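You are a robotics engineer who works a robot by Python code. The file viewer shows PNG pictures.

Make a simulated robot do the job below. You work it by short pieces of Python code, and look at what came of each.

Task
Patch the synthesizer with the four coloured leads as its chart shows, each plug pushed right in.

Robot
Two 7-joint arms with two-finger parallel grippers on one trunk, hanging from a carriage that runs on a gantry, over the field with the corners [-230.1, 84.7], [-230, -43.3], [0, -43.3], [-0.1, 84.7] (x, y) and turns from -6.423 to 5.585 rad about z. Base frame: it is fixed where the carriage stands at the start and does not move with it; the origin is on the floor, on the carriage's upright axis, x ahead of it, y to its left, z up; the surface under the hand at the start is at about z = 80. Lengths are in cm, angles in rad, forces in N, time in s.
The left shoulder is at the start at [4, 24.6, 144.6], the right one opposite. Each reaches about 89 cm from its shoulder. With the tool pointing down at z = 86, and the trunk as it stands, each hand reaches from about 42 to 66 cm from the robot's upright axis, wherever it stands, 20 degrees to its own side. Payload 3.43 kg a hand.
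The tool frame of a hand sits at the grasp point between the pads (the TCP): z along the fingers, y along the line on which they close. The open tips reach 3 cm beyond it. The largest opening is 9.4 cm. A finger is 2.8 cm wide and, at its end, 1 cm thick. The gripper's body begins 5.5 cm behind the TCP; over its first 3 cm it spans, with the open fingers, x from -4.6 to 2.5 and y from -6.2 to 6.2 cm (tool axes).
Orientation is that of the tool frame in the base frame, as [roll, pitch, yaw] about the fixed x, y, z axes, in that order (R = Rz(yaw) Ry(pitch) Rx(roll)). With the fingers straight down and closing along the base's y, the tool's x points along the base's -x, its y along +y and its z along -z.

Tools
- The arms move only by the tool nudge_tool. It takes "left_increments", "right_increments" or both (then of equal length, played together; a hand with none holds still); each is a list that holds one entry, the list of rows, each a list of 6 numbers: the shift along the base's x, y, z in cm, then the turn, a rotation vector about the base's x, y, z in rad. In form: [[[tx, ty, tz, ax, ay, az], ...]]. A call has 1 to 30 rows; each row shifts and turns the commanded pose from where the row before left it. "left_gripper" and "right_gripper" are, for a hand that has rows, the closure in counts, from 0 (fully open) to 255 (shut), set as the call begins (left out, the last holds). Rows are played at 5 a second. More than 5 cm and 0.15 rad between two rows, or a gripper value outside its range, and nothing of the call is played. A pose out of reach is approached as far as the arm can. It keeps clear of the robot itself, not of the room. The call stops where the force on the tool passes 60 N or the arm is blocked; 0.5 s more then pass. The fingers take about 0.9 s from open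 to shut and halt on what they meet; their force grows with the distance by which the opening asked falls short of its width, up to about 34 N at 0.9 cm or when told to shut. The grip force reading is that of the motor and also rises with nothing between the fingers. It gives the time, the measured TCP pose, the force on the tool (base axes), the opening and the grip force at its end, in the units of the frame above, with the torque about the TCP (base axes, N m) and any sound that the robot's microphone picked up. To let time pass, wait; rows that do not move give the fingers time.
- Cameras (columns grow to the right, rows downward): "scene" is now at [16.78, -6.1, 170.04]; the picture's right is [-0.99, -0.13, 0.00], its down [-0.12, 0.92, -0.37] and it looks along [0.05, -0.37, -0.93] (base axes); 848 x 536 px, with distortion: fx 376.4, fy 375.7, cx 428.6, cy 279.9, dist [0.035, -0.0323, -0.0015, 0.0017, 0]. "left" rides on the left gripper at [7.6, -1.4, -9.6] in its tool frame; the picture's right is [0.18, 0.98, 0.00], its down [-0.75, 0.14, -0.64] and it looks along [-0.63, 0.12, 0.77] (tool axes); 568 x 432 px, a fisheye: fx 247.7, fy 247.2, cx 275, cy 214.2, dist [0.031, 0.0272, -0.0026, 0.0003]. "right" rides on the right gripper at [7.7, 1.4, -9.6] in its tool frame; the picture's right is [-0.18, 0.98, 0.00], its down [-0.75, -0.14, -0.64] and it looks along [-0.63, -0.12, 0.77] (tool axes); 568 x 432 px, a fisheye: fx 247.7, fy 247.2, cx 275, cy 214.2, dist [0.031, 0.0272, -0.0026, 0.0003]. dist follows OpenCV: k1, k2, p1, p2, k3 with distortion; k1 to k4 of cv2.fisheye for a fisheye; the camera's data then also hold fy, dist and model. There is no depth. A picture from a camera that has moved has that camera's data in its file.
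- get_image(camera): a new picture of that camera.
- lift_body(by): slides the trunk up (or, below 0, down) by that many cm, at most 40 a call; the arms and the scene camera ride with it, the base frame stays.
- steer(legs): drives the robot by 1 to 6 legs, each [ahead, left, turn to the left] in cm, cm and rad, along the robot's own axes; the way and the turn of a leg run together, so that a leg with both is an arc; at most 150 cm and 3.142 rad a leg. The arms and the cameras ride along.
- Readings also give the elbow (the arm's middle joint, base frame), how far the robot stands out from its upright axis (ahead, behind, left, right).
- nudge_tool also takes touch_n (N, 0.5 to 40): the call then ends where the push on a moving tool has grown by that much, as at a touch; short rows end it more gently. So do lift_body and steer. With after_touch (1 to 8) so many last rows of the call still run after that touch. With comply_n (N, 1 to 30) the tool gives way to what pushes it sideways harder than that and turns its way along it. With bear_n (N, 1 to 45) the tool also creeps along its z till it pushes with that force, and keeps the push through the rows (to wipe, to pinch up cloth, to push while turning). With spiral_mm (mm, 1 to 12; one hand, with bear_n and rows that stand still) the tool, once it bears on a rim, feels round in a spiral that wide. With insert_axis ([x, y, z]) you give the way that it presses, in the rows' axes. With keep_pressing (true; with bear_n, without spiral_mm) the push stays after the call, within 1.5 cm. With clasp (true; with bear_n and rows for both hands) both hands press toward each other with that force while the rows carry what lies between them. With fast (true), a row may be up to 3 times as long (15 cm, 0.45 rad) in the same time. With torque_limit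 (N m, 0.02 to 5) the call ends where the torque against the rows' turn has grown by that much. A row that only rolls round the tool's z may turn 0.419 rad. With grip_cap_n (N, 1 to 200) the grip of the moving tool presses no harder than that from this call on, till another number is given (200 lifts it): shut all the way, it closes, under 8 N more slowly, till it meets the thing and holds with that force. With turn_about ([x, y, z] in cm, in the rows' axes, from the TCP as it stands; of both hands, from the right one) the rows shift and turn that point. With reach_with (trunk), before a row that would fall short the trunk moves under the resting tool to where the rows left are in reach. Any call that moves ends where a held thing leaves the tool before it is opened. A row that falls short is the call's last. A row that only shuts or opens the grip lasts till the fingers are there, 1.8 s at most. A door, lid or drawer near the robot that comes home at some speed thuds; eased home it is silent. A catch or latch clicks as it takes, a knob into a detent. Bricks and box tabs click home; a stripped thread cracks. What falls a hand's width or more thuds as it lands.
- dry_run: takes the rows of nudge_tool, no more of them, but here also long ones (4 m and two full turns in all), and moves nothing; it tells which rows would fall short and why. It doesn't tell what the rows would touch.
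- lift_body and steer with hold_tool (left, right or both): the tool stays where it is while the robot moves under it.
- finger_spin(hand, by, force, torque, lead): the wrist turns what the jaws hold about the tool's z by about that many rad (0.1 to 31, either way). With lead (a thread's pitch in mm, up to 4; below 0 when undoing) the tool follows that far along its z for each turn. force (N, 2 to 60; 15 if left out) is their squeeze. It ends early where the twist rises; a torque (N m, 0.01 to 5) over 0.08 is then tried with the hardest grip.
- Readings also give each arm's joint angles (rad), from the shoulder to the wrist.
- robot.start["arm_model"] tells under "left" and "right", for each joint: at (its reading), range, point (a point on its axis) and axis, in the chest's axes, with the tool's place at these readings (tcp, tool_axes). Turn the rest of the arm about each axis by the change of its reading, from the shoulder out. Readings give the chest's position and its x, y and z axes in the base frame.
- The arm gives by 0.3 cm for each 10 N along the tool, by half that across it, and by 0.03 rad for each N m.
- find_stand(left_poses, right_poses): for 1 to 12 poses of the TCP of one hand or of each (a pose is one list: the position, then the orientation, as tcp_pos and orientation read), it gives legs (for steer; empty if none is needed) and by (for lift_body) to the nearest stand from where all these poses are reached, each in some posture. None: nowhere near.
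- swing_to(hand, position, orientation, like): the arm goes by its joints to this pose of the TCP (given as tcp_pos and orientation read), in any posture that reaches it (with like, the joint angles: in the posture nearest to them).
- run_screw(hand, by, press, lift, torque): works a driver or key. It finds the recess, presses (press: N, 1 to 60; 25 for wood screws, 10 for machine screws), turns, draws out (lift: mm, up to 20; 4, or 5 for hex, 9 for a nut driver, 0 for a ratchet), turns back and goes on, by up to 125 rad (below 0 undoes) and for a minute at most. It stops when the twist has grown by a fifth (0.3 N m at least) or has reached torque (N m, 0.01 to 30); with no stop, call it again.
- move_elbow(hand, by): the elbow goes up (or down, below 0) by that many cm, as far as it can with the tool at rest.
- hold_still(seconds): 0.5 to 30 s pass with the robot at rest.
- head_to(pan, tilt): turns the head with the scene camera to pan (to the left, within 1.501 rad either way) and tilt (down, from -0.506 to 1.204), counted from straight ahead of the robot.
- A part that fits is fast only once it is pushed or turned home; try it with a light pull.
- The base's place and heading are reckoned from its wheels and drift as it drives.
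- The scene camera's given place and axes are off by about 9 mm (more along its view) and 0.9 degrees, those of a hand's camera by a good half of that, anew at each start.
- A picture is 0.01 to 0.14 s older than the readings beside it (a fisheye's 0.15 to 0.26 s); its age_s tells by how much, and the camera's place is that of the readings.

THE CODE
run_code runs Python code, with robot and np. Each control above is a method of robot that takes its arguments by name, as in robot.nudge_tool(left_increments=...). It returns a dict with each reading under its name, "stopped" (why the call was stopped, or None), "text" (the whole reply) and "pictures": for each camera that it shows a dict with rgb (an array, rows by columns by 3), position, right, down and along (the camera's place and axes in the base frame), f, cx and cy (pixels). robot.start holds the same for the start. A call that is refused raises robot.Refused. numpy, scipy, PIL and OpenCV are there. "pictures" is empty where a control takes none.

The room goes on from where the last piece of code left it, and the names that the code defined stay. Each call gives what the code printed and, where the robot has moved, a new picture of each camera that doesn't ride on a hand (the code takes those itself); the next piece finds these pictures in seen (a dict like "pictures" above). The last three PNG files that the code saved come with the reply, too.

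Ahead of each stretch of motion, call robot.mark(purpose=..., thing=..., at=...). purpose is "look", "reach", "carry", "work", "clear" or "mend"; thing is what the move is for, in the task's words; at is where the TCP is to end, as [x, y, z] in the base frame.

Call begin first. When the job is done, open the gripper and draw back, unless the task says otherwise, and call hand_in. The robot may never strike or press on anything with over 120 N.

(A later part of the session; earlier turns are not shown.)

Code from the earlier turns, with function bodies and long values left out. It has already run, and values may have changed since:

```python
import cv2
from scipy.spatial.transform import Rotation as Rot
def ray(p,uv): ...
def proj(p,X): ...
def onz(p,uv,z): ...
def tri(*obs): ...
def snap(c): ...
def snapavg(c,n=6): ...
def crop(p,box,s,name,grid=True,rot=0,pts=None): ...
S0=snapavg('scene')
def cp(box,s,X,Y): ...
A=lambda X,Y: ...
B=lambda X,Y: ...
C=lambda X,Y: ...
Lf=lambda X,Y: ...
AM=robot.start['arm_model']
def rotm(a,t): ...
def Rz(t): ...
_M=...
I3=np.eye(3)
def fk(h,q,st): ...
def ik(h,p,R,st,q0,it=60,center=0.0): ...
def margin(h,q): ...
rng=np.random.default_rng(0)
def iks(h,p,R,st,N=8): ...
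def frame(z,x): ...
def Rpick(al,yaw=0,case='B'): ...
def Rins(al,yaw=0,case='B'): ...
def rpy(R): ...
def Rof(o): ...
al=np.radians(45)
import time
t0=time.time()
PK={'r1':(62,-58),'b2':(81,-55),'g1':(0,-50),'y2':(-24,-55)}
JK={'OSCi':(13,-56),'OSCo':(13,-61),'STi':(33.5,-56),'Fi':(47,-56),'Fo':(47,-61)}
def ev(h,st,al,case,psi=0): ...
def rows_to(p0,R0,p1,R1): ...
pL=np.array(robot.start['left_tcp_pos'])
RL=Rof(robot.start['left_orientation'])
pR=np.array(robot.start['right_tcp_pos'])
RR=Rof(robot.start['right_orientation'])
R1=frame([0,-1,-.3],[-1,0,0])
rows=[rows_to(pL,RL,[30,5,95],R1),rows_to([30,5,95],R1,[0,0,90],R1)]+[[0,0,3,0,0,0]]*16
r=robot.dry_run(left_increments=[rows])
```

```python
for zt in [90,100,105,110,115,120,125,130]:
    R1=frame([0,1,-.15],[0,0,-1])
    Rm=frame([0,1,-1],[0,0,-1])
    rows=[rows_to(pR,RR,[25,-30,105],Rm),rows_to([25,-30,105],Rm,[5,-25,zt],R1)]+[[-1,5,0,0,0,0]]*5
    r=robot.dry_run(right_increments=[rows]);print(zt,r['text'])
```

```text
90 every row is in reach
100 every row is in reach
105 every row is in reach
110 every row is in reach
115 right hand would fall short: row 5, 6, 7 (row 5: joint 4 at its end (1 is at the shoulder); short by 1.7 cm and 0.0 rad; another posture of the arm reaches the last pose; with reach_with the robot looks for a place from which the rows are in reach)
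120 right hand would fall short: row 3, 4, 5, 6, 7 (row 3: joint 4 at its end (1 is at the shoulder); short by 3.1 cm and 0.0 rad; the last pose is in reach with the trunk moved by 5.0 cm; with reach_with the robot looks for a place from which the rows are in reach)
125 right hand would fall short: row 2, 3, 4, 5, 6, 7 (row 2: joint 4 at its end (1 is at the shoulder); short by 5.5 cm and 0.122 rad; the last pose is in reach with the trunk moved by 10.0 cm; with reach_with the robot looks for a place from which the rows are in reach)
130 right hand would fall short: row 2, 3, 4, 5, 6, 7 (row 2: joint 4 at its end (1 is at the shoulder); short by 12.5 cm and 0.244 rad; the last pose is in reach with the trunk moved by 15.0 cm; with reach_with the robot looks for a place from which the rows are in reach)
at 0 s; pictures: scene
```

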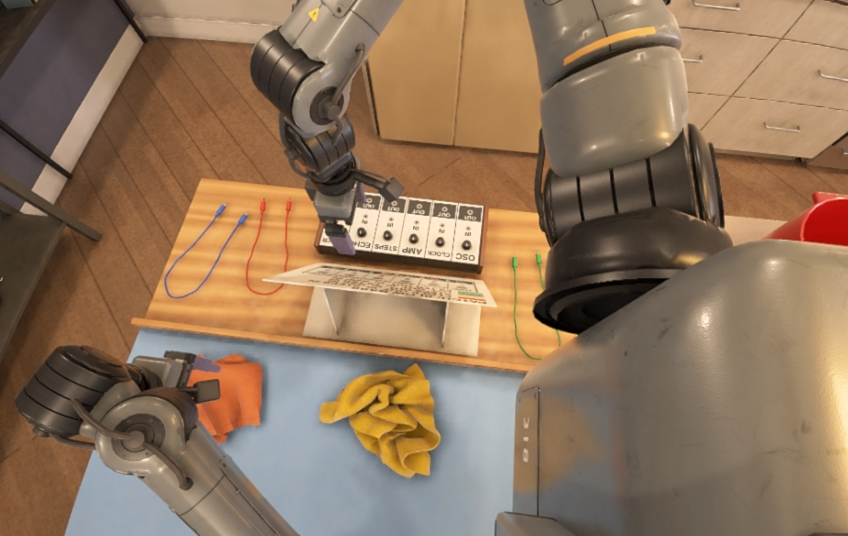

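```python
for xy in [(0,6),(0,12),(5,8)]:
  for zt in [117,120,123,126,129]:
    R1=frame([0,1,0],[0,0,-1])
    Rm=frame([0,1,-1],[0,0,-1])
    rows=[rows_to(pR,RR,[25,-30,105],Rm),rows_to([25,-30,105],Rm,[*xy,108],R1),[0,0,zt-108,0,0,0]]
    r=robot.dry_run(right_increments=[rows]);print(xy,zt,r['text'][:200])
```

```text
(0, 6) 117 every row is in reach
(0, 6) 120 every row is in reach
(0, 6) 123 right hand would fall short: row 3 (row 3: joint 4 at its end (1 is at the shoulder); short by 3.3 cm and 0.0 rad; the last pose is in reach with the trunk moved by 5.0 cm; with reach_with the robot l
(0, 6) 126 right hand would fall short: row 3 (row 3: joint 4 at its end (1 is at the shoulder); short by 6.3 cm and 0.0 rad; the last pose is in reach with the trunk moved by 10.0 cm; with reach_with the robot 
(0, 6) 129 right hand would fall short: row 3 (row 3: joint 4 at its end (1 is at the shoulder); short by 9.2 cm and 0.0 rad; the last pose is in reach with the trunk moved by 10.0 cm; with reach_with the robot 
(0, 12) 117 every row is in reach
(0, 12) 120 every row is in reach
(0, 12) 123 every row is in reach
(0, 12) 126 right hand would fall short: row 3 (row 3: the arm would meet the robot's body; short by 2.4 cm and 0.0 rad; the last pose is in reach with the trunk moved by 5.0 cm; with reach_with the robot looks f
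(0, 12) 129 right hand would fall short: row 3 (row 3: joint 4 at its end (1 is at the shoulder); short by 5.3 cm and 0.0 rad; the last pose is in reach with the trunk moved by 5.0 cm; with reach_with the robot l
(5, 8) 117 every row is in reach
(5, 8) 120 every row is in reach
(5, 8) 123 right hand would fall short: row 3 (row 3: joint 4 at its end (1 is at the shoulder); short by 2.6 cm and 0.0 rad; the last pose is in reach with the trunk moved by 5.0 cm; with reach_with the robot l
(5, 8) 126 right hand would fall short: row 3 (row 3: joint 4 at its end (1 is at the shoulder); short by 5.5 cm and 0.0 rad; the last pose is in reach with the trunk moved by 5.0 cm; with reach_with the robot l
(5, 8) 129 right hand would fall short: row 3 (row 3: joint 4 at its end (1 is at the shoulder); short by 8.4 cm and 0.0 rad; the last pose is in reach with the trunk moved by 10.0 cm; with reach_with the robot
at 0 s; pictures: scene
```

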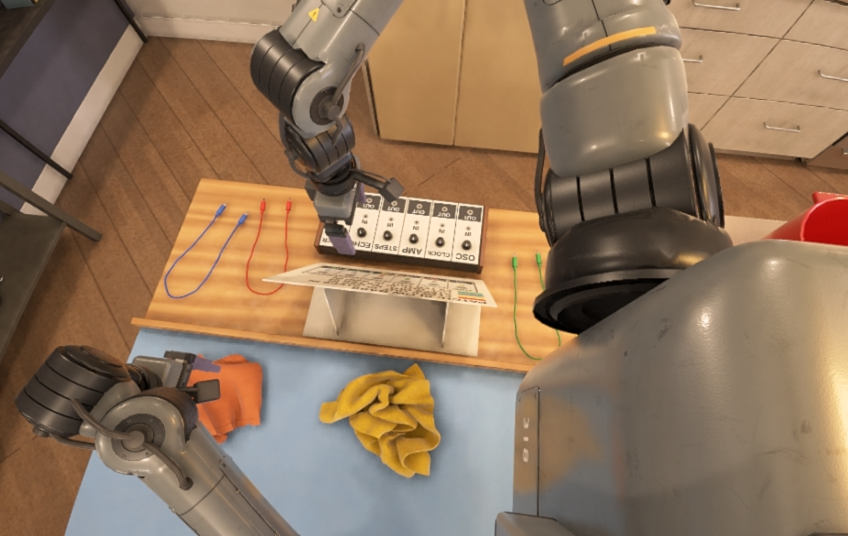

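```python
for z in [104,106,108,110,112]:
    a=onz(S0,A(672,658),z);b=onz(S0,B(945,822),z);print(z,a,b,np.linalg.norm(a-b))
a=onz(S0,A(1020,556),80.3);b=onz(S0,B(860,663),80.3);print(a,b,np.linalg.norm(a-b))
CH0=np.array([7.6,-43.6,80]);CHu=np.array([1.,0,0]);CHv=np.array([0,16.6,29.]);CHl=np.linalg.norm(CHv);CHv/=CHl;CHw=43
def dchart(X):
    d=X-CH0;u=np.clip(d@CHu,0,CHw);v=np.clip(d@CHv,0,CHl)
    return np.linalg.norm(d-u[:,None]*CHu-v[:,None]*CHv,axis=1)
def spheres(h,q,st):
    x,R,P,Ax=fk(h,q,st);s=np.linspace(0,1,5)[:,None]
    X=[P[1]+(P[3]-P[1])*s,P[3]+(P[4]-P[3])*s,P[4:5],P[5:7],np.array([x+R@v for v in [[-1,3,-8],[-1,-3,-8],[7.7,1.4,-10.5]]])]
    r=np.r_[[7]*5,[5.5]*5,7.5,5,5,4,4,2.5]
    return np.vstack(X),r
def clear(h,q,st):
    X,r=spheres(h,q,st);return (dchart(X)-r).min(),(X[:13,2]-r[:13]).min()-86
def track(h,q,st,poses,center=.15):
    x,R,_,_=fk(h,q,st);out=[]
    for p1,R1 in poses:
        rv=Rot.from_matrix(R1@R.T).as_rotvec();n=int(max(np.linalg.norm(p1-x)/10,np.linalg.norm(rv)/.35))+1
        mm=9;cc=99;ee=0
        for i in range(1,n+1):
            q,e=ik(h,x+(p1-x)*i/n,Rot.from_rotvec(rv*i/n).as_matrix()@R,st,q,it=20,center=center)
            mm=min(mm,margin(h,q));cc=min(cc,clear(h,q,st)[0]);ee=max(ee,e)
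        out.append((mm if ee<5e-3 else -ee,cc,q));x,R=p1,R1
    return out
LEAD={'red':([(62,-58,-.3),(69,-58,-.3)],[(33.5,-56),(20,-61)]),'yellow':([(-15,-55,0),(-22,-55,0)],[(13,-56),(33.5,-61)]),'blue':([(74,-53,0.1),(81,-55,.1)],[(47,-56),(13,-61)]),'green':([(0,-50,.1),(-6,-52,.2)],[(27,-56),(47,-61)])}
def leadposes(name,al,psi=0):
    ps=[]
    for (x,y,yw),j in zip(*LEAD[name]):
        R=Rpick(al,yw);p=np.r_[x,y,81.2]-3*R[:,2];ps+=[(p+[0,0,8],R),(p,R),(p+[0,0,10],R)]
        R=Rins(al,psi);p=np.r_[j,86.5]-3*R[:,2];ps+=[(p+[0,0,8],R),(p,R),(p+[0,-4,8],R)]
    return ps
q0=np.array(robot.start['right_joint angles'])
res=[];t0=time.time()
for x in [0,-10]:
 for y in [-42,-34,-26,-18]:
  for z in [150,143,136,129]:
    for hd in [0,.3,.6,.9,1.2]:
        st=(x,y,z,hd);o={}
        for nm in LEAD:
            if x<0 and nm in('red','blue'): o[nm]=(-1,0);continue
            t=track('right',q0,st,leadposes(nm,np.radians(40)))[1:]
            o[nm]=(round(float(min(a[0] for a in t)),2),round(float(min(a[1] for a in t)),1))
        res.append((st,o))
print(time.time()-t0)
for grp in [['red'],['blue'],['yellow'],['green'],['red','blue'],['yellow','green'],['red','yellow','green'],list(LEAD)]:
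    print(grp)
    for st,o in sorted(res,key=lambda a:-min(a[1][g][0] for g in grp))[:5]: print('  ',st,o)
```

```text
104 [ 51.485 -28.493 104.   ] [  7.084 -28.85  104.   ] 44.40301239138448
106 [ 50.434 -27.815 106.   ] [  7.378 -28.161 106.   ] 43.058281549731404
108 [ 49.383 -27.137 108.   ] [  7.671 -27.472 108.   ] 41.71355070807832
110 [ 48.332 -26.459 110.   ] [  7.965 -26.783 110.   ] 40.368819866425255
112 [ 47.281 -25.781 112.   ] [  8.258 -26.094 112.   ] 39.02408902477219
[ 50.395 -43.164  80.3  ] [  7.644 -43.688  80.3  ] 42.75324564744777
47.47573113441467
['red']
   (0, -34, 143, 1.2) {'red': (-0.1, 10.5), 'yellow': (-3.8, 0.1), 'blue': (-1.53, -1.5), 'green': (-3.29, 0.5)}
   (0, -26, 150, 1.2) {'red': (-0.1, 6.6), 'yellow': (-4.03, 4.5), 'blue': (-4.64, 7.8), 'green': (-3.54, 5.3)}
   (0, -18, 129, 0.9) {'red': (-0.32, 11.3), 'yellow': (-2.87, 10.1), 'blue': (-1.18, 7.6), 'green': (-2.04, -5.8)}
   (0, -42, 129, 1.2) {'red': (-0.34, 9.9), 'yellow': (-3.03, 4.2), 'blue': (-0.6, 12.8), 'green': (-1.83, -2.3)}
   (0, -26, 143, 1.2) {'red': (-0.36, 6.7), 'yellow': (-3.92, -5.4), 'blue': (-0.83, -5.1), 'green': (-2.27, -6.0)}
['blue']
   (0, -34, 129, 1.2) {'red': (-0.38, 10.5), 'yellow': (-3.22, 9.3), 'blue': (-0.37, 13.6), 'green': (-2.85, 4.6)}
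   (0, -26, 136, 1.2) {'red': (-0.56, 10.5), 'yellow': (-3.37, 15.8), 'blue': (-0.57, 7.6), 'green': (-2.12, -5.1)}
   (0, -42, 129, 1.2) {'red': (-0.34, 9.9), 'yellow': (-3.03, 4.2), 'blue': (-0.6, 12.8), 'green': (-1.83, -2.3)}
   (0, -26, 129, 0.9) {'red': (-0.49, 11.2), 'yellow': (-2.79, 15.9), 'blue': (-0.71, 14.2), 'green': (-1.87, -3.7)}
   (0, -34, 129, 0.9) {'red': (-0.52, 10.4), 'yellow': (-2.79, 4.2), 'blue': (-0.75, 13.3), 'green': (-1.7, -0.3)}
['yellow']
   (-10, -42, 129, 0.6) {'red': (-1, 0), 'yellow': (-1.76, 3.9), 'blue': (-1, 0), 'green': (-1.32, 4.9)}
   (-10, -42, 129, 0.9) {'red': (-1, 0), 'yellow': (-1.76, -3.5), 'blue': (-1, 0), 'green': (-1.25, -3.1)}
   (-10, -18, 129, 0) {'red': (-1, 0), 'yellow': (-1.77, 3.3), 'blue': (-1, 0), 'green': (-1.42, -4.4)}
   (-10, -42, 129, 0.3) {'red': (-1, 0), 'yellow': (-1.8, 8.5), 'blue': (-1, 0), 'green': (-1.49, 3.1)}
   (-10, -26, 129, 0) {'red': (-1, 0), 'yellow': (-1.82, 6.2), 'blue': (-1, 0), 'green': (-1.79, 12.5)}
['green']
   (-10, -42, 129, 0.9) {'red': (-1, 0), 'yellow': (-1.76, -3.5), 'blue': (-1, 0), 'green': (-1.25, -3.1)}
   (-10, -42, 129, 0.6) {'red': (-1, 0), 'yellow': (-1.76, 3.9), 'blue': (-1, 0), 'green': (-1.32, 4.9)}
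   (-10, -34, 129, 0.6) {'red': (-1, 0), 'yellow': (-2.09, -2.2), 'blue': (-1, 0), 'green': (-1.41, -0.7)}
   (-10, -34, 129, 0.9) {'red': (-1, 0), 'yellow': (-2.97, -0.1), 'blue': (-1, 0), 'green': (-1.42, -3.1)}
   (-10, -18, 129, 0) {'red': (-1, 0), 'yellow': (-1.77, 3.3), 'blue': (-1, 0), 'green': (-1.42, -4.4)}
['red', 'blue']
   (0, -34, 129, 1.2) {'red': (-0.38, 10.5), 'yellow': (-3.22, 9.3), 'blue': (-0.37, 13.6), 'green': (-2.85, 4.6)}
   (0, -26, 136, 1.2) {'red': (-0.56, 10.5), 'yellow': (-3.37, 15.8), 'blue': (-0.57, 7.6), 'green': (-2.12, -5.1)}
   (0, -42, 129, 1.2) {'red': (-0.34, 9.9), 'yellow': (-3.03, 4.2), 'blue': (-0.6, 12.8), 'green': (-1.83, -2.3)}
   (0, -26, 129, 0.9) {'red': (-0.49, 11.2), 'yellow': (-2.79, 15.9), 'blue': (-0.71, 14.2), 'green': (-1.87, -3.7)}
   (0, -34, 129, 0.9) {'red': (-0.52, 10.4), 'yellow': (-2.79, 4.2), 'blue': (-0.75, 13.3), 'green': (-1.7, -0.3)}
['yellow', 'green']
   (-10, -42, 129, 0.6) {'red': (-1, 0), 'yellow': (-1.76, 3.9), 'blue': (-1, 0), 'green': (-1.32, 4.9)}
   (-10, -42, 129, 0.9) {'red': (-1, 0), 'yellow': (-1.76, -3.5), 'blue': (-1, 0), 'green': (-1.25, -3.1)}
   (-10, -18, 129, 0) {'red': (-1, 0), 'yellow': (-1.77, 3.3), 'blue': (-1, 0), 'green': (-1.42, -4.4)}
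   (-10, -42, 129, 0.3) {'red': (-1, 0), 'yellow': (-1.8, 8.5), 'blue': (-1, 0), 'green': (-1.49, 3.1)}
   (-10, -26, 129, 0) {'red': (-1, 0), 'yellow': (-1.82, 6.2), 'blue': (-1, 0), 'green': (-1.79, 12.5)}
['red', 'yellow', 'green']
   (-10, -42, 129, 0.6) {'red': (-1, 0), 'yellow': (-1.76, 3.9), 'blue': (-1, 0), 'green': (-1.32, 4.9)}
   (-10, -42, 129, 0.9) {'red': (-1, 0), 'yellow': (-1.76, -3.5), 'blue': (-1, 0), 'green': (-1.25, -3.1)}
   (-10, -18, 129, 0) {'red': (-1, 0), 'yellow': (-1.77, 3.3), 'blue': (-1, 0), 'green': (-1.42, -4.4)}
   (-10, -42, 129, 0.3) {'red': (-1, 0), 'yellow': (-1.8, 8.5), 'blue': (-1, 0), 'green': (-1.49, 3.1)}
   (-10, -26, 129, 0) {'red': (-1, 0), 'yellow': (-1.82, 6.2), 'blue': (-1, 0), 'green': (-1.79, 12.5)}
['red', 'yellow', 'blue', 'green']
   (-10, -42, 129, 0.6) {'red': (-1, 0), 'yellow': (-1.76, 3.9), 'blue': (-1, 0), 'green': (-1.32, 4.9)}
   (-10, -42, 129, 0.9) {'red': (-1, 0), 'yellow': (-1.76, -3.5), 'blue': (-1, 0), 'green': (-1.25, -3.1)}
   (-10, -18, 129, 0) {'red': (-1, 0), 'yellow': (-1.77, 3.3), 'blue': (-1, 0), 'green': (-1.42, -4.4)}
   (-10, -42, 129, 0.3) {'red': (-1, 0), 'yellow': (-1.8, 8.5), 'blue': (-1, 0), 'green': (-1.49, 3.1)}
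   (-10, -26, 129, 0) {'red': (-1, 0), 'yellow': (-1.82, 6.2), 'blue': (-1, 0), 'green': (-1.79, 12.5)}
at 0 s; pictures: none, as the robot has not moved
```

```python
CHv=np.array([0,16.,27.]);CHl=np.linalg.norm(CHv);CHv/=CHl
def sols(h,p,R,st,N=40):
    lo,hi=_M[h]['rg'].T;out=[]
    for i in range(N):
        q,n=ik(h,p,R,st,lo+(hi-lo)*rng.random(7),it=50)
        if n<3e-3 and all(np.abs(q-o).max()>.35 for o in out): out.append(q)
    return out
st=(0,-30,140,.8);al=np.radians(40)
for nm,p,R in [('r1',[62,-58,81.2],Rpick(al,-.3)),('STi',[33.5,-56,86.5],Rins(al)),('CLo',[20,-61,86.5],Rins(al)),('g1',[0,-50,81.2],Rpick(al,.1)),('y',[-20,-55,81.2],Rpick(al))]:
    print(nm)
    for q in sorted(sols('right',np.array(p)-3*R[:,2],R,st,80),key=lambda q:q[1]):
        x,Rr,P,_=fk('right',q,st);print('  ',q.round(2),round(margin('right',q),2),P[3].round(),np.round(clear('right',q,st)))
for a in track('right',q0,st,leadposes('red',al)): print(round(a[0],2),round(a[1]),a[2].round(2))
import shutil;print(shutil.which('gcc'),shutil.which('cc'))
import os;print(os.cpu_count())
```

```text
r1
   [ 0.84  0.16  1.68  0.88  1.18  0.14 -3.  ] 0.0 [ 43. -33. 118.] [5. 3.]
   [1.01 0.18 2.04 1.01 0.89 0.4  3.  ] 0.0 [ 46. -31. 121.] [7. 3.]
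   [ 0.55  0.24  0.92  0.67  1.47 -0.59 -2.62] 0.0 [ 41. -38. 113.] [4. 3.]
   [1.25 0.33 2.57 1.15 0.22 0.61 2.45] 0.0 [ 50. -32. 128.] [9. 3.]
   [ 0.19  0.49 -0.04  0.81  1.3  -1.65 -2.  ] 0.17 [ 38. -49. 111.] [3. 2.]
   [-0.04  0.51  0.3   1.15 -0.19 -1.74 -0.72] 0.27 [ 34. -55. 111.] [10.  3.]
   [ 0.01  0.52  0.39  1.07 -0.68 -1.74 -0.33] 0.27 [ 35. -54. 111.] [11.  3.]
   [ 0.03  0.54  0.03  1.04  0.79 -1.74 -1.5 ] 0.27 [ 36. -54. 111.] [4. 3.]
   [ 0.18  0.63  0.28  0.79 -1.33 -1.63  0.3 ] 0.14 [ 41. -53. 114.] [11.  3.]
   [ 1.18  0.8  -2.57  0.95 -1.03  0.3   1.42] 0.0 [ 52. -45. 128.] [9. 3.]
   [ 1.04  0.87 -2.17  0.86 -1.22  0.09  1.23] 0.25 [ 51. -47. 126.] [11.  3.]
   [ 0.8   0.91 -1.57  0.74 -1.39 -0.27  1.02] 0.08 [ 50. -50. 124.] [11.  3.]
STi
   [-1.15  0.4   0.69  1.61 -1.13  0.42 -0.31] 0.0 [ 12. -74. 125.] [21.  6.]
   [ 0.33  1.31 -2.56  1.57  1.31  0.32  0.91] 0.01 [ 44. -66. 129.] [21.  6.]
   [-1.15  1.37 -0.73  1.66  0.84  0.55  0.7 ] 0.0 [ 39. -72. 134.] [21.  6.]
   [-0.02  1.39 -2.08  1.61  1.16  0.41  0.84] 0.31 [ 43. -68. 131.] [21.  6.]
   [-0.84  1.41 -1.11  1.65  0.95  0.51  0.75] 0.31 [ 40. -71. 133.] [21.  6.]
   [-0.47  1.42 -1.54  1.63  1.04  0.47  0.79] 0.42 [ 42. -70. 133.] [21.  6.]
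   [2.57 1.72 1.71 1.63 1.02 0.48 0.78] 0.39 [ 41. -70. 133.] [21.  6.]
   [2.97 1.73 1.25 1.62 1.11 0.43 0.83] 0.0 [ 42. -69. 132.] [21.  6.]
   [2.13 1.75 2.23 1.66 0.9  0.53 0.72] 0.33 [ 40. -72. 134.] [21.  6.]
CLo
   [-0.32  1.13 -2.14  1.46  1.47  0.32  0.73] 0.0 [ 37. -70. 125.] [25.  6.]
   [-1.06  1.17 -1.09  1.57  1.02  0.59  0.54] 0.09 [ 33. -75. 131.] [25.  6.]
   [2.49 1.96 1.48 1.52 1.27 0.46 0.65] 0.2 [ 35. -72. 128.] [25.  6.]
   [2.82 2.01 1.   1.46 1.47 0.31 0.73] 0.0 [ 37. -70. 125.] [25.  6.]
   [1.79 2.05 2.5  1.61 0.75 0.68 0.4 ] 0.07 [ 30. -76. 134.] [25.  6.]
g1
   [ 0.5  -0.12 -2.35  1.65 -1.47 -0.43  2.91] 0.0 [ 26. -30. 110.] [-5.  3.]
   [-0.73  0.22 -0.76  1.73 -1.04 -1.99  1.12] 0.02 [ 10. -63. 114.] [-1.  3.]
   [-0.64  0.35 -0.97  1.79 -0.61 -1.92  0.88] 0.09 [ 14. -64. 113.] [0. 3.]
   [-0.11  0.37 -1.89  1.73  1.07 -2.   -0.06] 0.01 [ 24. -54. 108.] [2. 3.]
   [-0.54  0.42 -1.16  1.81 -0.24 -1.89  0.68] 0.12 [ 18. -63. 112.] [2. 3.]
   [-0.31  0.45 -1.57  1.8   0.51 -1.91  0.25] 0.1 [ 22. -60. 110.] [2. 3.]
y
   [-0.01 -0.39 -2.39  1.07 -1.41 -0.59  2.87] 0.02 [  8. -36. 109.] [1. 3.]
   [-0.55 -0.02 -1.81  1.12  1.28 -1.68 -0.12] 0.19 [  5. -55. 112.] [19.  3.]
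   [-0.56  0.05 -1.37  1.24 -0.93 -1.69  1.68] 0.32 [  7. -56. 111.] [13.  3.]
   [-0.53  0.09 -1.74  1.3   0.68 -1.69  0.41] 0.32 [  8. -57. 111.] [18.  3.]
   [-0.56  0.13 -1.49  1.35 -0.34 -1.69  1.2 ] 0.32 [  9. -58. 111.] [15.  3.]
   [-0.54  0.14 -1.6   1.36  0.09 -1.69  0.87] 0.32 [  9. -58. 111.] [17.  3.]
-0.55 5 [-1.15  2.4  -0.04  1.45 -0.76  0.4   1.69]
-0.94 19 [-1.15  2.45 -0.05  1.38 -0.61  0.39  1.79]
-0.7 17 [-1.15  2.39 -0.05  1.47 -0.8   0.4   1.67]
0.13 15 [-0.34  1.63 -1.78  1.88  1.12  0.48  0.74]
0.4 21 [-0.36  1.42 -1.67  1.63  1.07  0.46  0.8 ]
0.21 28 [-0.47  1.58 -1.74  1.74  1.26  0.52  0.83]
-0.11 17 [ 0.78  0.87 -0.83  0.41 -1.47 -0.87  0.63]
0.17 16 [ 0.64  0.72 -0.36  0.21 -0.94 -1.21 -0.01]
-0.22 18 [ 0.6   0.81  0.03  0.44 -1.47 -1.58  0.54]
-0.86 -1 [ 0.17  0.05  2.54  1.95 -0.23 -2.01 -3.  ]
-0.5 6 [ 0.16 -0.01  2.53  1.68 -0.23 -2.01 -3.  ]
-0.85 11 [ 0.07  0.12  2.53  1.82 -0.22 -2.01 -3.  ]
None None
2
at 0 s; pictures: none, as the robot has not moved
```

```python
def bfk(h,Q,ST):
    m=_M[h];N=len(Q);c,s=np.cos(ST[:,3]),np.sin(ST[:,3])
    R=np.zeros((N,3,3));R[:,0,0]=c;R[:,0,1]=-s;R[:,1,0]=s;R[:,1,1]=c;R[:,2,2]=1;t=ST[:,:3].copy()
    P=np.zeros((N,7,3));Ax=np.zeros((N,7,3));D=Q-m['at'];S=np.sin(D);Cc=1-np.cos(D)
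    for i in range(7):
        P[:,i]=R@m['pt'][i]+t;Ax[:,i]=R@m['ax'][i]
        R=R@(I3+S[:,i,None,None]*m['K'][i]+Cc[:,i,None,None]*m['K2'][i])
        t=P[:,i]-R@m['pt'][i]
    return R@m['tcp']+t,R@m['R'],P,Ax
def blog(M):
    v=np.stack([M[:,2,1]-M[:,1,2],M[:,0,2]-M[:,2,0],M[:,1,0]-M[:,0,1]],1)/2
    s=np.linalg.norm(v,axis=1);a=np.arctan2(s,(np.trace(M,axis1=1,axis2=2)-1)/2)
    return v*(a/np.maximum(s,1e-9))[:,None]
def bik(h,p,R,ST,Q,it,center=0.,cit=99):
    lo,hi=_M[h]['rg'].T;Q=Q.copy()
    for k in range(it+1):
        x,Rc,P,Ax=bfk(h,Q,ST)
        e=np.concatenate([(p-x)/30,blog(R@Rc.transpose(0,2,1))],1);n=np.linalg.norm(e,axis=1)
        Jt=np.concatenate([np.cross(Ax,x[:,None]-P)/30,Ax],2);J=Jt.transpose(0,2,1)
        if k==it:break
        g=center*(np.exp(-(Q-lo)/.25)-np.exp(-(hi-Q)/.25)) if k<cit else 0*Q
        y=np.linalg.solve(J@Jt+(1e-4+.01*np.minimum(n,1))[:,None,None]*np.eye(6),e[:,:,None]-J@g[:,:,None])
        dq=(Jt@y)[:,:,0]+g
        dq*=np.minimum(1,.4/np.maximum(np.abs(dq).max(1),1e-9))[:,None];Q=np.clip(Q+dq,lo,hi)
    return Q,n,(x,Rc,P,J)
RAD=np.r_[[7]*4,[5.5]*3,7,5,5,4,4,2.5]
def bclear(h,x,R,P,ST):
    X=np.concatenate([np.stack([P[:,1]+(P[:,3]-P[:,1])*s for s in(.25,.5,.75,1)],1),np.stack([P[:,3]+(P[:,4]-P[:,3])*s for s in(.25,.5,.75)],1),P[:,4:7],np.stack([x+R@np.array(v) for v in [[-1,3,-8],[-1,-3,-8],[7.7,0,-10.5]]],1)],1)
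    dc=(dchart(X.reshape(-1,3)).reshape(len(x),-1)-RAD).min(1)
    dt=(X[:,:10,2]-RAD[:10]).min(1)-82
    d=X[:,3:]-ST[:,None,:3];c,s=np.cos(ST[:,3:4]),np.sin(ST[:,3:4])
    l=np.stack([np.abs(c*d[...,0]+s*d[...,1])-11,np.abs(-s*d[...,0]+c*d[...,1])-15,-15-d[...,2]],2)
    db=(np.linalg.norm(np.maximum(l,0),axis=2)-RAD[3:]).min(1)
    return np.stack([dc,dt,db],1)
def btrack(h,Q,ST,poses,center=.3,kill=True):
    N=len(Q);idx=np.arange(N);mm=np.full(N,9.);cc=np.full((N,3),99.);sv=np.full(N,9.);lo,hi=_M[h]['rg'].T
    x,R=poses[0];H=[Q.copy()];Q=Q.copy();ok=np.ones(N,bool)
    for p1,R1 in poses[1:]:
        rv=Rot.from_matrix(R1@R.T).as_rotvec();n=int(max(np.linalg.norm(p1-x)/6,np.linalg.norm(rv)/.2))+1
        for i in range(1,n+1):
            if len(idx)==0: return ok,mm,cc,sv,np.array(H)
            q,e,(xx,Rc,P,J)=bik(h,x+(p1-x)*i/n,Rot.from_rotvec(rv*i/n).as_matrix()@R,ST[idx],Q[idx],4,center,2)
            Q[idx]=q;mm[idx]=np.minimum(mm[idx],np.minimum(q-lo,hi-q).min(1));cc[idx]=np.minimum(cc[idx],bclear(h,xx,Rc,P,ST[idx]))
            sv[idx]=np.minimum(sv[idx],np.sqrt(np.abs(np.linalg.eigvalsh(J@J.transpose(0,2,1))[:,0])))
            bad=e>.01;ok[idx[bad]]=False
            if kill: idx=idx[~bad]
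        H.append(Q.copy());x,R=p1,R1
    return ok,mm,cc,sv,np.array(H)
def leadposes(name,al,psi=0,case='B'):
    ps=[]
    for (x,y,yw),j in zip(*LEAD[name]):
        R=Rpick(al,yw,case);p=np.r_[x,y,81.2]-3*R[:,2];ps+=[(p+[0,0,6],R),(p,R),(p+[0,0,8],R)]
        R=Rins(al,psi,case);p=np.r_[j,86.5]-3*R[:,2];ps+=[(p+[0,0,6],R),(p,R),(p+[0,0,7],R)]
    return ps
def search(h,poses,N=3000,xr=(-25,0),yr=(-43,-10),zr=(127,160),hr=None):
    hr=hr or((-1.6,2.4) if h=='right' else(-2.6,.6))
    ST=np.stack([np.minimum(rng.uniform(xr[0],xr[1]+15*(xr[0]<xr[1]),N),xr[1]),rng.uniform(*yr,N),rng.uniform(*zr,N),rng.uniform(*hr,N)],1)
    lo,hi=_M[h]['rg'].T;Q=lo+(hi-lo)*(.1+.8*rng.random((N,7)))
    Q,e,_=bik(h,*poses[0],ST,Q,35,.3,28);k=e<.005;Q,ST=Q[k],ST[k]
    ok,mm,cc,sv,H=btrack(h,Q,ST,poses)
    sc=np.where(ok,np.minimum(np.minimum(mm/.4,cc.min(1)/6),sv/.25),-9)
    o=np.argsort(-sc);return dict(sc=sc[o],ST=ST[o],mm=mm[o],cc=cc[o],sv=sv[o],H=H[:,o],nok=ok.sum())
t0=time.time();SR={}
for nm in ['blue','yellow']:
  for h in ['right','left']:
    for case in 'BA':
      for psi in [0,-.7]:
        r=search(h,leadposes(nm,np.radians(40),psi,case));SR[nm,h,case,psi]=r
        print(nm,h,case,psi,r['nok'])
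        for i in range(min(2,r['nok'])): print('    ',r['sc'][i].round(2),r['ST'][i].round(1),r['mm'][i].round(2),r['cc'][i].round(),r['sv'][i].round(2),r['H'][1,i].round(1),r['H'][4,i].round(1))
print(time.time()-t0)
```

```text
blue right B 0 0
blue right B -0.7 0
blue right A 0 1
     0.1 [  0.  -25.6 129.2   0.7] 0.04 [ 4.  7. 23.] 0.15 [ 1.3  0.1  2.1  1.1  0.5  0.5 -0.8] [ 2.4  1.3  2.   1.6  1.1  0.6 -2. ]
blue right A -0.7 0
blue left B 0 0
blue left B -0.7 0
blue left A 0 0
blue left A -0.7 0
yellow right B 0 24
     0.7 [  0.  -25.7 157.4   0.3] 0.42 [17.  7. 10.] 0.18 [-0.4  0.2 -1.6  0.9  0.6 -1.3 -0.1] [-0.1  1.  -1.6  1.1  0.4  0.7  0.3]
     0.67 [ -5.6 -29.6 155.7   0.3] 0.3 [17.  7. 13.] 0.17 [-0.3  0.3 -1.6  1.1  0.2 -1.5  0.3] [ 0.1  1.  -1.9  1.3  0.5  0.5  0.5]
yellow right B -0.7 52
     0.77 [ -3.9 -28.9 157.2   0.2] 0.33 [17.  7. 11.] 0.19 [-0.3  0.3 -1.6  1.   0.4 -1.4  0. ] [-0.2  0.9 -1.7  1.2  1.   0.2  0.9]
     0.75 [-12.5 -35.6 159.9   0.2] 0.3 [17.  7. 13.] 0.21 [-0.1  0.2 -1.6  0.9  0.1 -1.4  0.1] [ 0.   0.8 -1.6  1.2  0.6  0.2  0.8]
yellow right A 0 8
     0.29 [-14.7 -40.9 153.3   0.7] 0.12 [14.  7. 12.] 0.14 [-0.3  0.1 -1.1  1.2 -0.4 -1.6 -2.4] [ 0.   1.  -2.   1.4  0.9  0.2 -2.4]
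     0.25 [-14.9 -40.5 151.6   0.8] 0.1 [15.  7. 13.] 0.12 [-0.4  0.2 -1.1  1.3 -0.3 -1.6 -2.5] [ 0.   1.1 -2.   1.5  0.9  0.2 -2.4]
yellow right A -0.7 16
     0.62 [-20.  -31.1 156.4   0.5] 0.27 [14.  7. 18.] 0.15 [-0.2  0.4 -1.3  1.2 -0.7 -1.5 -2.3] [ 0.   0.9 -1.8  1.2  1.   0.1 -2. ]
     0.32 [-20.5 -24.  155.6   0.3] 0.32 [14.  7. 21.] 0.08 [-0.1  0.5 -1.4  1.3 -0.7 -1.4 -2.3] [ 0.   1.  -1.8  1.1  0.9  0.2 -2. ]
yellow left B 0 25
     0.56 [ -5.7 -27.5 153.5  -2.5] 0.25 [17.  7. 14.] 0.14 [ 0.4  0.3 -1.8  1.3 -0.4 -1.5 -0.1] [ 0.2  1.1 -1.5  1.3 -0.7  0.5 -0.6]
     0.55 [ -7.3 -37.4 156.8  -2.4] 0.22 [17.  7. 10.] 0.19 [ 0.3 -0.1 -2.   0.9 -0.6 -1.4  0.2] [ 0.4  0.9 -2.   1.3 -0.4  0.4 -0.4]
yellow left B -0.7 12
     0.76 [-11.8 -28.1 158.1  -2.5] 0.34 [17.  7. 14.] 0.19 [ 0.4  0.2 -2.   1.1 -0.6 -1.4  0.3] [ 0.5  0.8 -2.1  1.1 -0.9  0.3 -1. ]
     0.72 [-11.8 -33.1 158.   -2.5] 0.3 [17.  7. 13.] 0.18 [ 0.3  0.2 -2.   1.1 -0.1 -1.5 -0.2] [ 0.3  0.8 -1.7  1.2 -1.   0.  -1. ]
yellow left A 0 3
     0.48 [-10.1 -41.6 155.6  -2.3] 0.19 [15.  7. 11.] 0.16 [ 0.2 -0.  -2.1  1.   0.3 -1.5  2.5] [-0.2  0.9 -1.1  1.3 -1.   0.1  2.3]
     0.27 [-14.2 -41.8 152.9  -2.3] 0.11 [15.  7. 12.] 0.14 [ 0.3  0.1 -2.2  1.2  0.3 -1.7  2.6] [ 0.1  1.  -1.4  1.5 -0.8  0.2  2.4]
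yellow left A -0.7 8
     0.14 [-16.  -32.9 154.   -2.4] 0.05 [15.  7. 15.] 0.13 [ 0.4  0.3 -2.2  1.3  0.4 -1.6  2.6] [ 0.1  0.9 -1.3  1.3 -1.3 -0.2  2. ]
     0.13 [-18.8 -26.2 157.7  -2.4] 0.06 [12.  7.  9.] 0.03 [-0.5 -0.  -0.5  1.1  0.9 -0.2  0.8] [-0.4  0.2  0.6  1.1 -0.8 -1.7  0.3]
8.085285425186157
at 0 s; pictures: none, as the robot has not moved
```

```python
def leadposes(name,al,psi=(0,0),case='B',which=(0,1)):
    ps=[]
    for i in which:
        (x,y,yw),j=LEAD[name][0][i],LEAD[name][1][i]
        R=Rpick(al,yw,case);p=np.r_[x,y,81.2]-3*R[:,2];ps+=[(p+[0,0,6],R),(p,R),(p+[0,0,8],R)]
        R=Rins(al,psi[i],case);p=np.r_[j,86.5]-3*R[:,2];ps+=[(p+[0,0,6],R),(p,R),(p+[0,0,7],R)]
    return ps
for nm,a,b in [('r1',A(837,186),A(829,245)),('r2',A(683,186),A(674,245)),('b1',A(574,266),A(538,322)),('b2',A(444,210),A(405,268)),('g1',B(1047,520),B(1048,585)),('g2',B(1187,502),B(1196,566))]:
    a=onz(S0,a,80.7);b=onz(S0,b,80.7);d=a-b;print(nm,(a+b)/2,np.linalg.norm(d),np.arctan2(d[0],-d[1]))
LEAD['red']=([(63,-59,.15),(70,-58,.2)],[(33.5,-56),(20,-61)])
LEAD['blue']=([(81,-55,-.1),(74,-53,-.1)],[(47,-56),(13,-61)])
t0=time.time()
def show(r,n=2):
    for i in range(min(n,r['nok'])): print('    ',r['sc'][i].round(2),r['ST'][i].round(1),r['mm'][i].round(2),r['cc'][i].round(),r['sv'][i].round(2),r['H'][1,i].round(1),r['H'][4,i].round(1))
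for nm,wh in [('red',(0,1)),('blue',(0,)),('green',(0,1))]:
  for h in ['right','left']:
    for ad in [30,45]:
      for psi in [.5,0,-.7,-1.4]:
        r=search(h,leadposes(nm,np.radians(ad),(psi,psi),'B',wh),xr=(-15,0) if nm=='green' else (0,0),zr=(120,160))
        print(nm,h,ad,psi,r['nok']);show(r)
print(time.time()-t0)
```

```text
blue right 30 -0.7 2
     0.1 [  0.  -32.3 134.1   1.1] 0.04 [13.  8.  6.] 0.06 [ 0.5  1.  -0.1  0.1 -0.9 -1.  -0.3] [-0.9 -0.2  1.3  1.7 -1.2  0.4  0.1]
     0.08 [  0.  -25.8 121.8   0.5] 0.03 [11.  8. 23.] 0.08 [1.4 0.4 2.5 0.4 0.4 1.2 2.2] [2.7 1.2 1.8 2.  1.3 0.2 1.3]
blue right 30 -1.4 0
blue right 45 0.5 11
     0.49 [  0.  -23.7 123.9   0.8] 0.2 [ 4.  6. 27.] 0.16 [1.4 0.5 2.4 0.6 0.3 1.  2.2] [2.5 1.2 1.9 1.6 1.1 0.9 0.9]
     0.43 [  0.  -23.3 124.    0.8] 0.17 [ 4.  6. 27.] 0.13 [1.3 0.6 2.3 0.5 0.5 1.  2.4] [2.5 1.2 1.8 1.6 1.1 0.9 0.9]
blue right 45 0 8
     0.45 [  0.  -30.2 121.    0.8] 0.18 [ 5.  6. 24.] 0.22 [1.5 0.4 2.4 0.8 0.2 1.1 2.1] [2.6 1.1 1.6 2.  1.2 0.5 1.1]
     0.31 [  0.  -23.9 121.1   0.6] 0.18 [ 5.  6. 24.] 0.08 [1.3 0.4 2.4 0.4 0.3 1.2 2.2] [2.5 1.  1.9 1.8 1.1 0.6 1.2]
blue right 45 -0.7 6
     0.21 [  0.  -31.3 120.8   0.8] 0.09 [ 5.  6. 23.] 0.18 [1.4 0.4 2.2 0.7 0.5 1.1 2.4] [2.7 1.1 1.5 2.3 1.3 0.  1.3]
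     0.18 [  0.  -31.  122.5   0.6] 0.07 [ 8.  6. 21.] 0.05 [1.3 0.4 2.5 0.3 0.1 1.3 2.1] [ 2.6  1.   1.8  2.3  1.1 -0.   1.3]
blue right 45 -1.4 1
     -0.02 [  0.  -13.1 120.    0.6] 0.1 [-0.  6. 24.] 0.09 [1.3 0.6 2.4 0.4 0.2 1.1 2. ] [ 2.7  1.1  1.4  2.2  1.3 -0.3  1.7]
blue left 30 0.5 10
     0.4 [  0.  -28.9 120.5  -2. ] 0.16 [10.  8. 28.] 0.17 [ 1.4  2.3 -2.4  0.9 -0.2  0.9 -2. ] [-0.7  2.  -0.7  1.6 -1.1  1.2 -1.1]
     0.39 [  0.  -29.8 120.3  -1.8] 0.16 [10.  8. 30.] 0.24 [ 1.3  2.1 -2.3  1.1 -0.1  0.8 -1.9] [-1.   2.2 -0.3  1.6 -1.   1.2 -1. ]
blue left 30 0 15
     0.38 [  0.  -31.6 129.3  -1.8] 0.15 [12.  8. 24.] 0.1 [ 2.5  1.8  1.9  0.5  1.1  0.5 -0.8] [ 1.5  0.3  2.4  1.6  0.6  1.  -0.1]
     0.37 [  0.  -40.7 129.3  -1.6] 0.15 [17.  8. 21.] 0.22 [ 2.5  1.6  2.1  0.8  0.8  0.6 -1.2] [ 1.6 -0.   2.4  1.7  0.6  0.9 -0.2]
blue left 30 -0.7 14
     0.51 [  0.  -13.6 123.8  -1.9] 0.21 [ 6.  8. 20.] 0.13 [ 2.6  1.6  2.1  0.6  0.7  0.7 -0.9] [ 1.5 -0.1  2.1  1.5  0.6  1.  -0.4]
     0.36 [  0.  -15.1 120.8  -1.9] 0.14 [ 5.  8. 20.] 0.12 [ 2.5  1.6  1.9  0.6  1.   0.5 -0.6] [ 1.5 -0.2  2.1  1.6  0.6  0.9 -0.5]
blue left 30 -1.4 2
     0.09 [  0.  -19.3 130.4  -2. ] 0.03 [ 5.  8. 18.] 0.07 [ 2.4  2.   2.5  0.2  0.6  0.9 -1.1] [ 1.4 -0.3  2.4  2.  -0.1  0.2 -0.8]
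     0.01 [  0.  -20.5 134.2  -1.9] 0.0 [ 7.  8. 17.] 0.03 [ 2.7  2.   2.5  0.2  0.2  1.  -1.5] [ 1.3 -0.3  2.5  1.9 -0.1  0.2 -0.8]
blue left 45 0.5 15
     0.45 [  0.  -41.6 121.6  -1.4] 0.18 [ 9.  6. 19.] 0.2 [ 2.5  1.5  2.3  1.   0.9  0.7 -1.3] [1.9 0.  2.4 1.9 0.7 0.9 0.1]
     0.38 [  0.  -32.7 120.9  -1.5] 0.15 [ 8.  6. 28.] 0.14 [ 0.3  1.6 -1.8  1.   0.8  0.6 -1.2] [-1.   2.4  0.   1.7 -1.   1.  -0.7]
blue left 45 0 12
     0.49 [  0.  -32.7 122.4  -1.5] 0.2 [ 8.  6. 19.] 0.2 [ 2.5  1.6  2.2  0.9  1.   0.6 -1.1] [ 1.8 -0.1  2.3  1.8  0.7  0.9 -0.2]
     0.35 [  0.  -22.4 125.8  -1.6] 0.14 [ 7.  6. 22.] 0.17 [ 2.7  1.7  2.3  0.8  0.6  0.7 -1.3] [1.8 0.1 2.4 1.5 0.7 1.  0. ]
blue left 45 -0.7 13
     0.33 [  0.  -27.2 120.5  -1.9] 0.13 [ 5.  6. 28.] 0.25 [ 1.6  2.2 -2.4  1.   0.   0.9 -1.9] [-0.8  2.3 -0.2  2.1 -1.2  0.3 -1.3]
     0.31 [  0.  -31.3 121.3  -1.9] 0.12 [ 5.  6. 25.] 0.25 [ 1.6  2.3 -2.4  0.9 -0.   0.9 -2. ] [-0.8  2.2 -0.2  2.2 -1.2  0.2 -1.2]
blue left 45 -1.4 23
     0.13 [  0.  -22.9 121.3  -1.9] 0.05 [ 4.  6. 21.] 0.23 [ 1.6  2.2 -2.5  0.9 -0.   0.9 -1.9] [-0.9  2.3 -0.1  2.3 -1.2 -0.3 -1.5]
     0.11 [  0.  -35.7 123.5  -0.9] 0.04 [ 3.  6. 17.] 0.18 [ 1.3  0.9 -2.   0.7 -0.2  0.9 -2. ] [ 1.9 -0.  -2.5  1.9 -1.4 -0.2 -1.7]
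green right 30 0.5 1
     0.39 [  0.  -36.9 150.    0.9] 0.19 [ 3.  8. 12.] 0.1 [-0.4  0.3 -1.3  1.5  0.5 -1.6  0.1] [-0.2  1.1 -1.7  1.2  0.8  0.8  0.6]
green right 30 0 7
     0.24 [  0.  -34.4 151.5   0.2] 0.16 [ 3.  8. 17.] 0.06 [-0.1  0.4 -1.6  1.5 -0.3 -1.6  0.4] [ 0.3  1.  -1.8  1.3  0.2  0.7  0.5]
     0.23 [  0.  -40.  153.5   1.1] 0.09 [3. 8. 9.] 0.07 [-0.5  0.  -1.1  1.2  0.8 -1.4 -0.2] [-0.6  0.6 -1.2  0.9  1.2  0.7  0.9]
green right 30 -0.7 27
     0.54 [-10.7 -41.2 155.8   0.8] 0.28 [ 3.  8. 13.] 0.16 [-0.3  0.2 -1.   1.3  0.8 -1.4 -0.5] [-0.6  0.6 -0.7  1.1  0.8  0.4  0.9]
     0.48 [-15.  -39.3 155.7   0.8] 0.19 [ 3.  8. 16.] 0.15 [-0.3  0.3 -1.   1.4  0.5 -1.5 -0.3] [-0.7  0.6 -0.4  1.2  0.5  0.5  0.7]
green right 30 -1.4 69
     0.54 [ -6.7 -41.3 157.8   0.1] 0.26 [ 3.  8. 14.] 0.2 [-0.   0.1 -1.5  1.1  0.1 -1.5 -0.1] [ 0.   0.4 -1.6  1.   1.1 -0.3  1. ]
     0.54 [  0.  -15.6 156.    0.1] 0.23 [ 3.  8. 23.] 0.16 [-0.1  0.7 -1.7  1.4  0.3 -1.3 -0. ] [-0.2  0.8 -1.4  0.9  1.1  0.1  1.3]
green right 45 0.5 13
     0.31 [  0.  -35.8 155.4   0.6] 0.13 [ 2.  6. 11.] 0.08 [-0.2  0.1 -1.3  1.   0.1 -1.6  0.2] [-0.2  1.1 -1.   1.4 -0.3  0.5 -0.1]
     0.31 [ -2.3 -30.4 151.9   0.8] 0.14 [ 2.  6. 12.] 0.12 [-0.4  0.2 -1.1  1.3  0.1 -1.7  0.3] [-0.3  1.2 -1.5  1.3  0.5  0.6  0.4]
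green right 45 0 15
     0.31 [  0.  -33.7 157.8   0.5] 0.17 [2. 6. 9.] 0.11 [-0.3 -0.  -1.3  0.8  0.6 -1.5 -0.3] [-0.5  0.9 -0.7  1.3 -0.1  0.5  0.1]
     0.31 [  0.  -29.5 156.6   0.6] 0.22 [ 2.  6. 11.] 0.16 [-0.3  0.1 -1.3  1.   0.4 -1.5  0. ] [-0.4  1.  -1.3  1.2  0.5  0.6  0.6]
green right 45 -0.7 38
     0.31 [-10.4 -37.2 159.3   0.8] 0.23 [ 2.  6. 13.] 0.2 [-0.2  0.1 -1.   0.9 -0.3 -1.5  0.4] [-0.3  0.8 -1.4  1.1  0.9 -0.   1.2]
     0.31 [  0.  -26.6 158.7   0.4] 0.27 [ 2.  6. 13.] 0.19 [-0.2  0.2 -1.4  1.   0.1 -1.5  0.2] [-0.2  0.9 -1.6  1.1  0.9  0.2  1.1]
green right 45 -1.4 61
     0.31 [-14.5 -38.6 157.7   0.9] 0.15 [ 2.  6. 13.] 0.18 [-0.2  0.1 -0.9  0.9  0.7 -1.5 -0.5] [-0.7  0.4 -0.4  1.4  0.8 -0.2  1. ]
     0.31 [-11.4 -24.6 159.6   0.4] 0.3 [ 2.  6. 16.] 0.2 [-0.2  0.3 -1.2  1.   0.6 -1.4 -0.5] [-0.6  0.5 -0.3  1.3  0.4  0.   0.8]
green left 30 0.5 4
     0.37 [  0.  -34.6 149.2  -2. ] 0.15 [ 3.  8. 13.] 0.09 [ 0.4  0.2 -2.   1.5 -0.5 -1.6 -0.1] [ 0.5  1.  -1.8  1.2 -0.8  0.8 -0.6]
     0.18 [ -4.1 -40.  149.   -1.9] 0.07 [ 3.  8. 13.] 0.09 [ 0.4  0.2 -2.2  1.5 -0.7 -1.6  0.1] [ 0.7  1.  -2.1  1.3 -0.8  0.8 -0.6]
green left 30 0 4
     0.42 [  0.  -36.1 153.7  -2.3] 0.23 [ 3.  8. 13.] 0.1 [ 0.3  0.2 -2.   1.3 -0.6 -1.5  0.2] [ 0.5  0.9 -2.   1.2 -0.7  0.7 -0.7]
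     0.42 [  0.  -36.3 153.9  -2.4] 0.23 [ 3.  8. 14.] 0.1 [ 0.3  0.2 -1.9  1.3 -0.5 -1.5  0.2] [ 0.4  0.9 -2.1  1.2 -0.5  0.7 -0.6]
green left 30 -0.7 8
     0.38 [ -7.9 -30.7 153.   -2.3] 0.17 [ 3.  8. 17.] 0.09 [ 0.4  0.4 -2.2  1.5 -0.  -1.5 -0.2] [ 0.5  0.8 -2.   1.1 -1.2  0.2 -1.2]
     0.34 [ -6.2 -40.5 154.   -2.5] 0.14 [ 3.  8. 15.] 0.15 [ 0.2  0.2 -2.1  1.3 -0.1 -1.6 -0. ] [ 0.3  0.8 -2.   1.3 -0.9  0.1 -0.9]
green left 30 -1.4 13
     0.5 [-12.7 -40.7 159.1  -2.4] 0.21 [ 3.  8. 14.] 0.13 [ 0.2  0.  -2.3  1.  -0.6 -1.4  0.6] [ 0.2  0.4 -2.1  0.9 -1.1 -0.3 -1.1]
     0.3 [ -4.  -40.9 157.5  -2.5] 0.12 [ 3.  8. 13.] 0.19 [ 0.1  0.1 -2.   1.1  0.2 -1.5 -0.4] [-0.5  0.3 -0.3  1.1 -0.9 -1.6 -2.3]
green left 45 0.5 14
     0.31 [  0.  -34.1 153.5  -1.9] 0.17 [ 2.  6. 10.] 0.14 [ 0.4 -0.  -2.4  1.1 -0.  -1.6 -0.4] [ 0.6  1.  -1.9  1.3 -0.8  0.5 -0.5]
     0.26 [  0.  -23.3 150.8  -2.2] 0.15 [ 2.  6. 15.] 0.07 [ 0.5  0.3 -2.2  1.4  0.2 -1.7 -0.5] [ 0.3  1.2 -1.5  1.3 -0.7  0.6 -0.5]
green left 45 0 14
     0.26 [  0.  -36.5 153.6  -1.8] 0.1 [2. 6. 9.] 0.13 [ 0.4 -0.2 -2.4  1.  -0.6 -1.6  0.1] [ 0.8  0.6 -2.1  1.2 -1.   0.3 -0.8]
     0.24 [  0.  -36.4 154.8  -1.8] 0.1 [2. 6. 9.] 0.11 [ 0.4 -0.2 -2.4  0.9 -0.6 -1.5  0.1] [ 0.8  0.6 -2.1  1.2 -1.   0.3 -0.8]
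green left 45 -0.7 28
     0.31 [  0.  -36.3 158.9  -2.5] 0.18 [ 2.  6. 11.] 0.17 [ 0.1 -0.1 -2.   0.7  0.1 -1.5 -0.3] [ 0.1  0.8 -1.6  1.3 -0.9 -0.1 -1. ]
     0.31 [  0.  -21.2 155.9  -2.6] 0.13 [ 2.  6. 16.] 0.15 [ 0.3  0.3 -1.9  1.1 -0.9 -1.5  0.6] [ 0.5  1.  -2.1  1.2 -0.8  0.3 -1. ]
green left 45 -1.4 61
     0.31 [-12.6 -34.6 158.9  -2.5] 0.15 [ 2.  6. 15.] 0.2 [ 0.   0.1 -2.1  0.9  0.2 -1.6 -0.1] [ 0.2  0.7 -2.   1.3 -0.8 -0.5 -1.3]
     0.31 [  0.  -33.1 158.2  -2.3] 0.14 [ 2.  6. 10.] 0.17 [ 0.2 -0.1 -2.1  0.8 -0.5 -1.5  0.2] [ 0.5  0.5 -2.   1.3 -1.2 -0.5 -1.2]
22.98397445678711
at 0 s; pictures: none, as the robot has not moved
```

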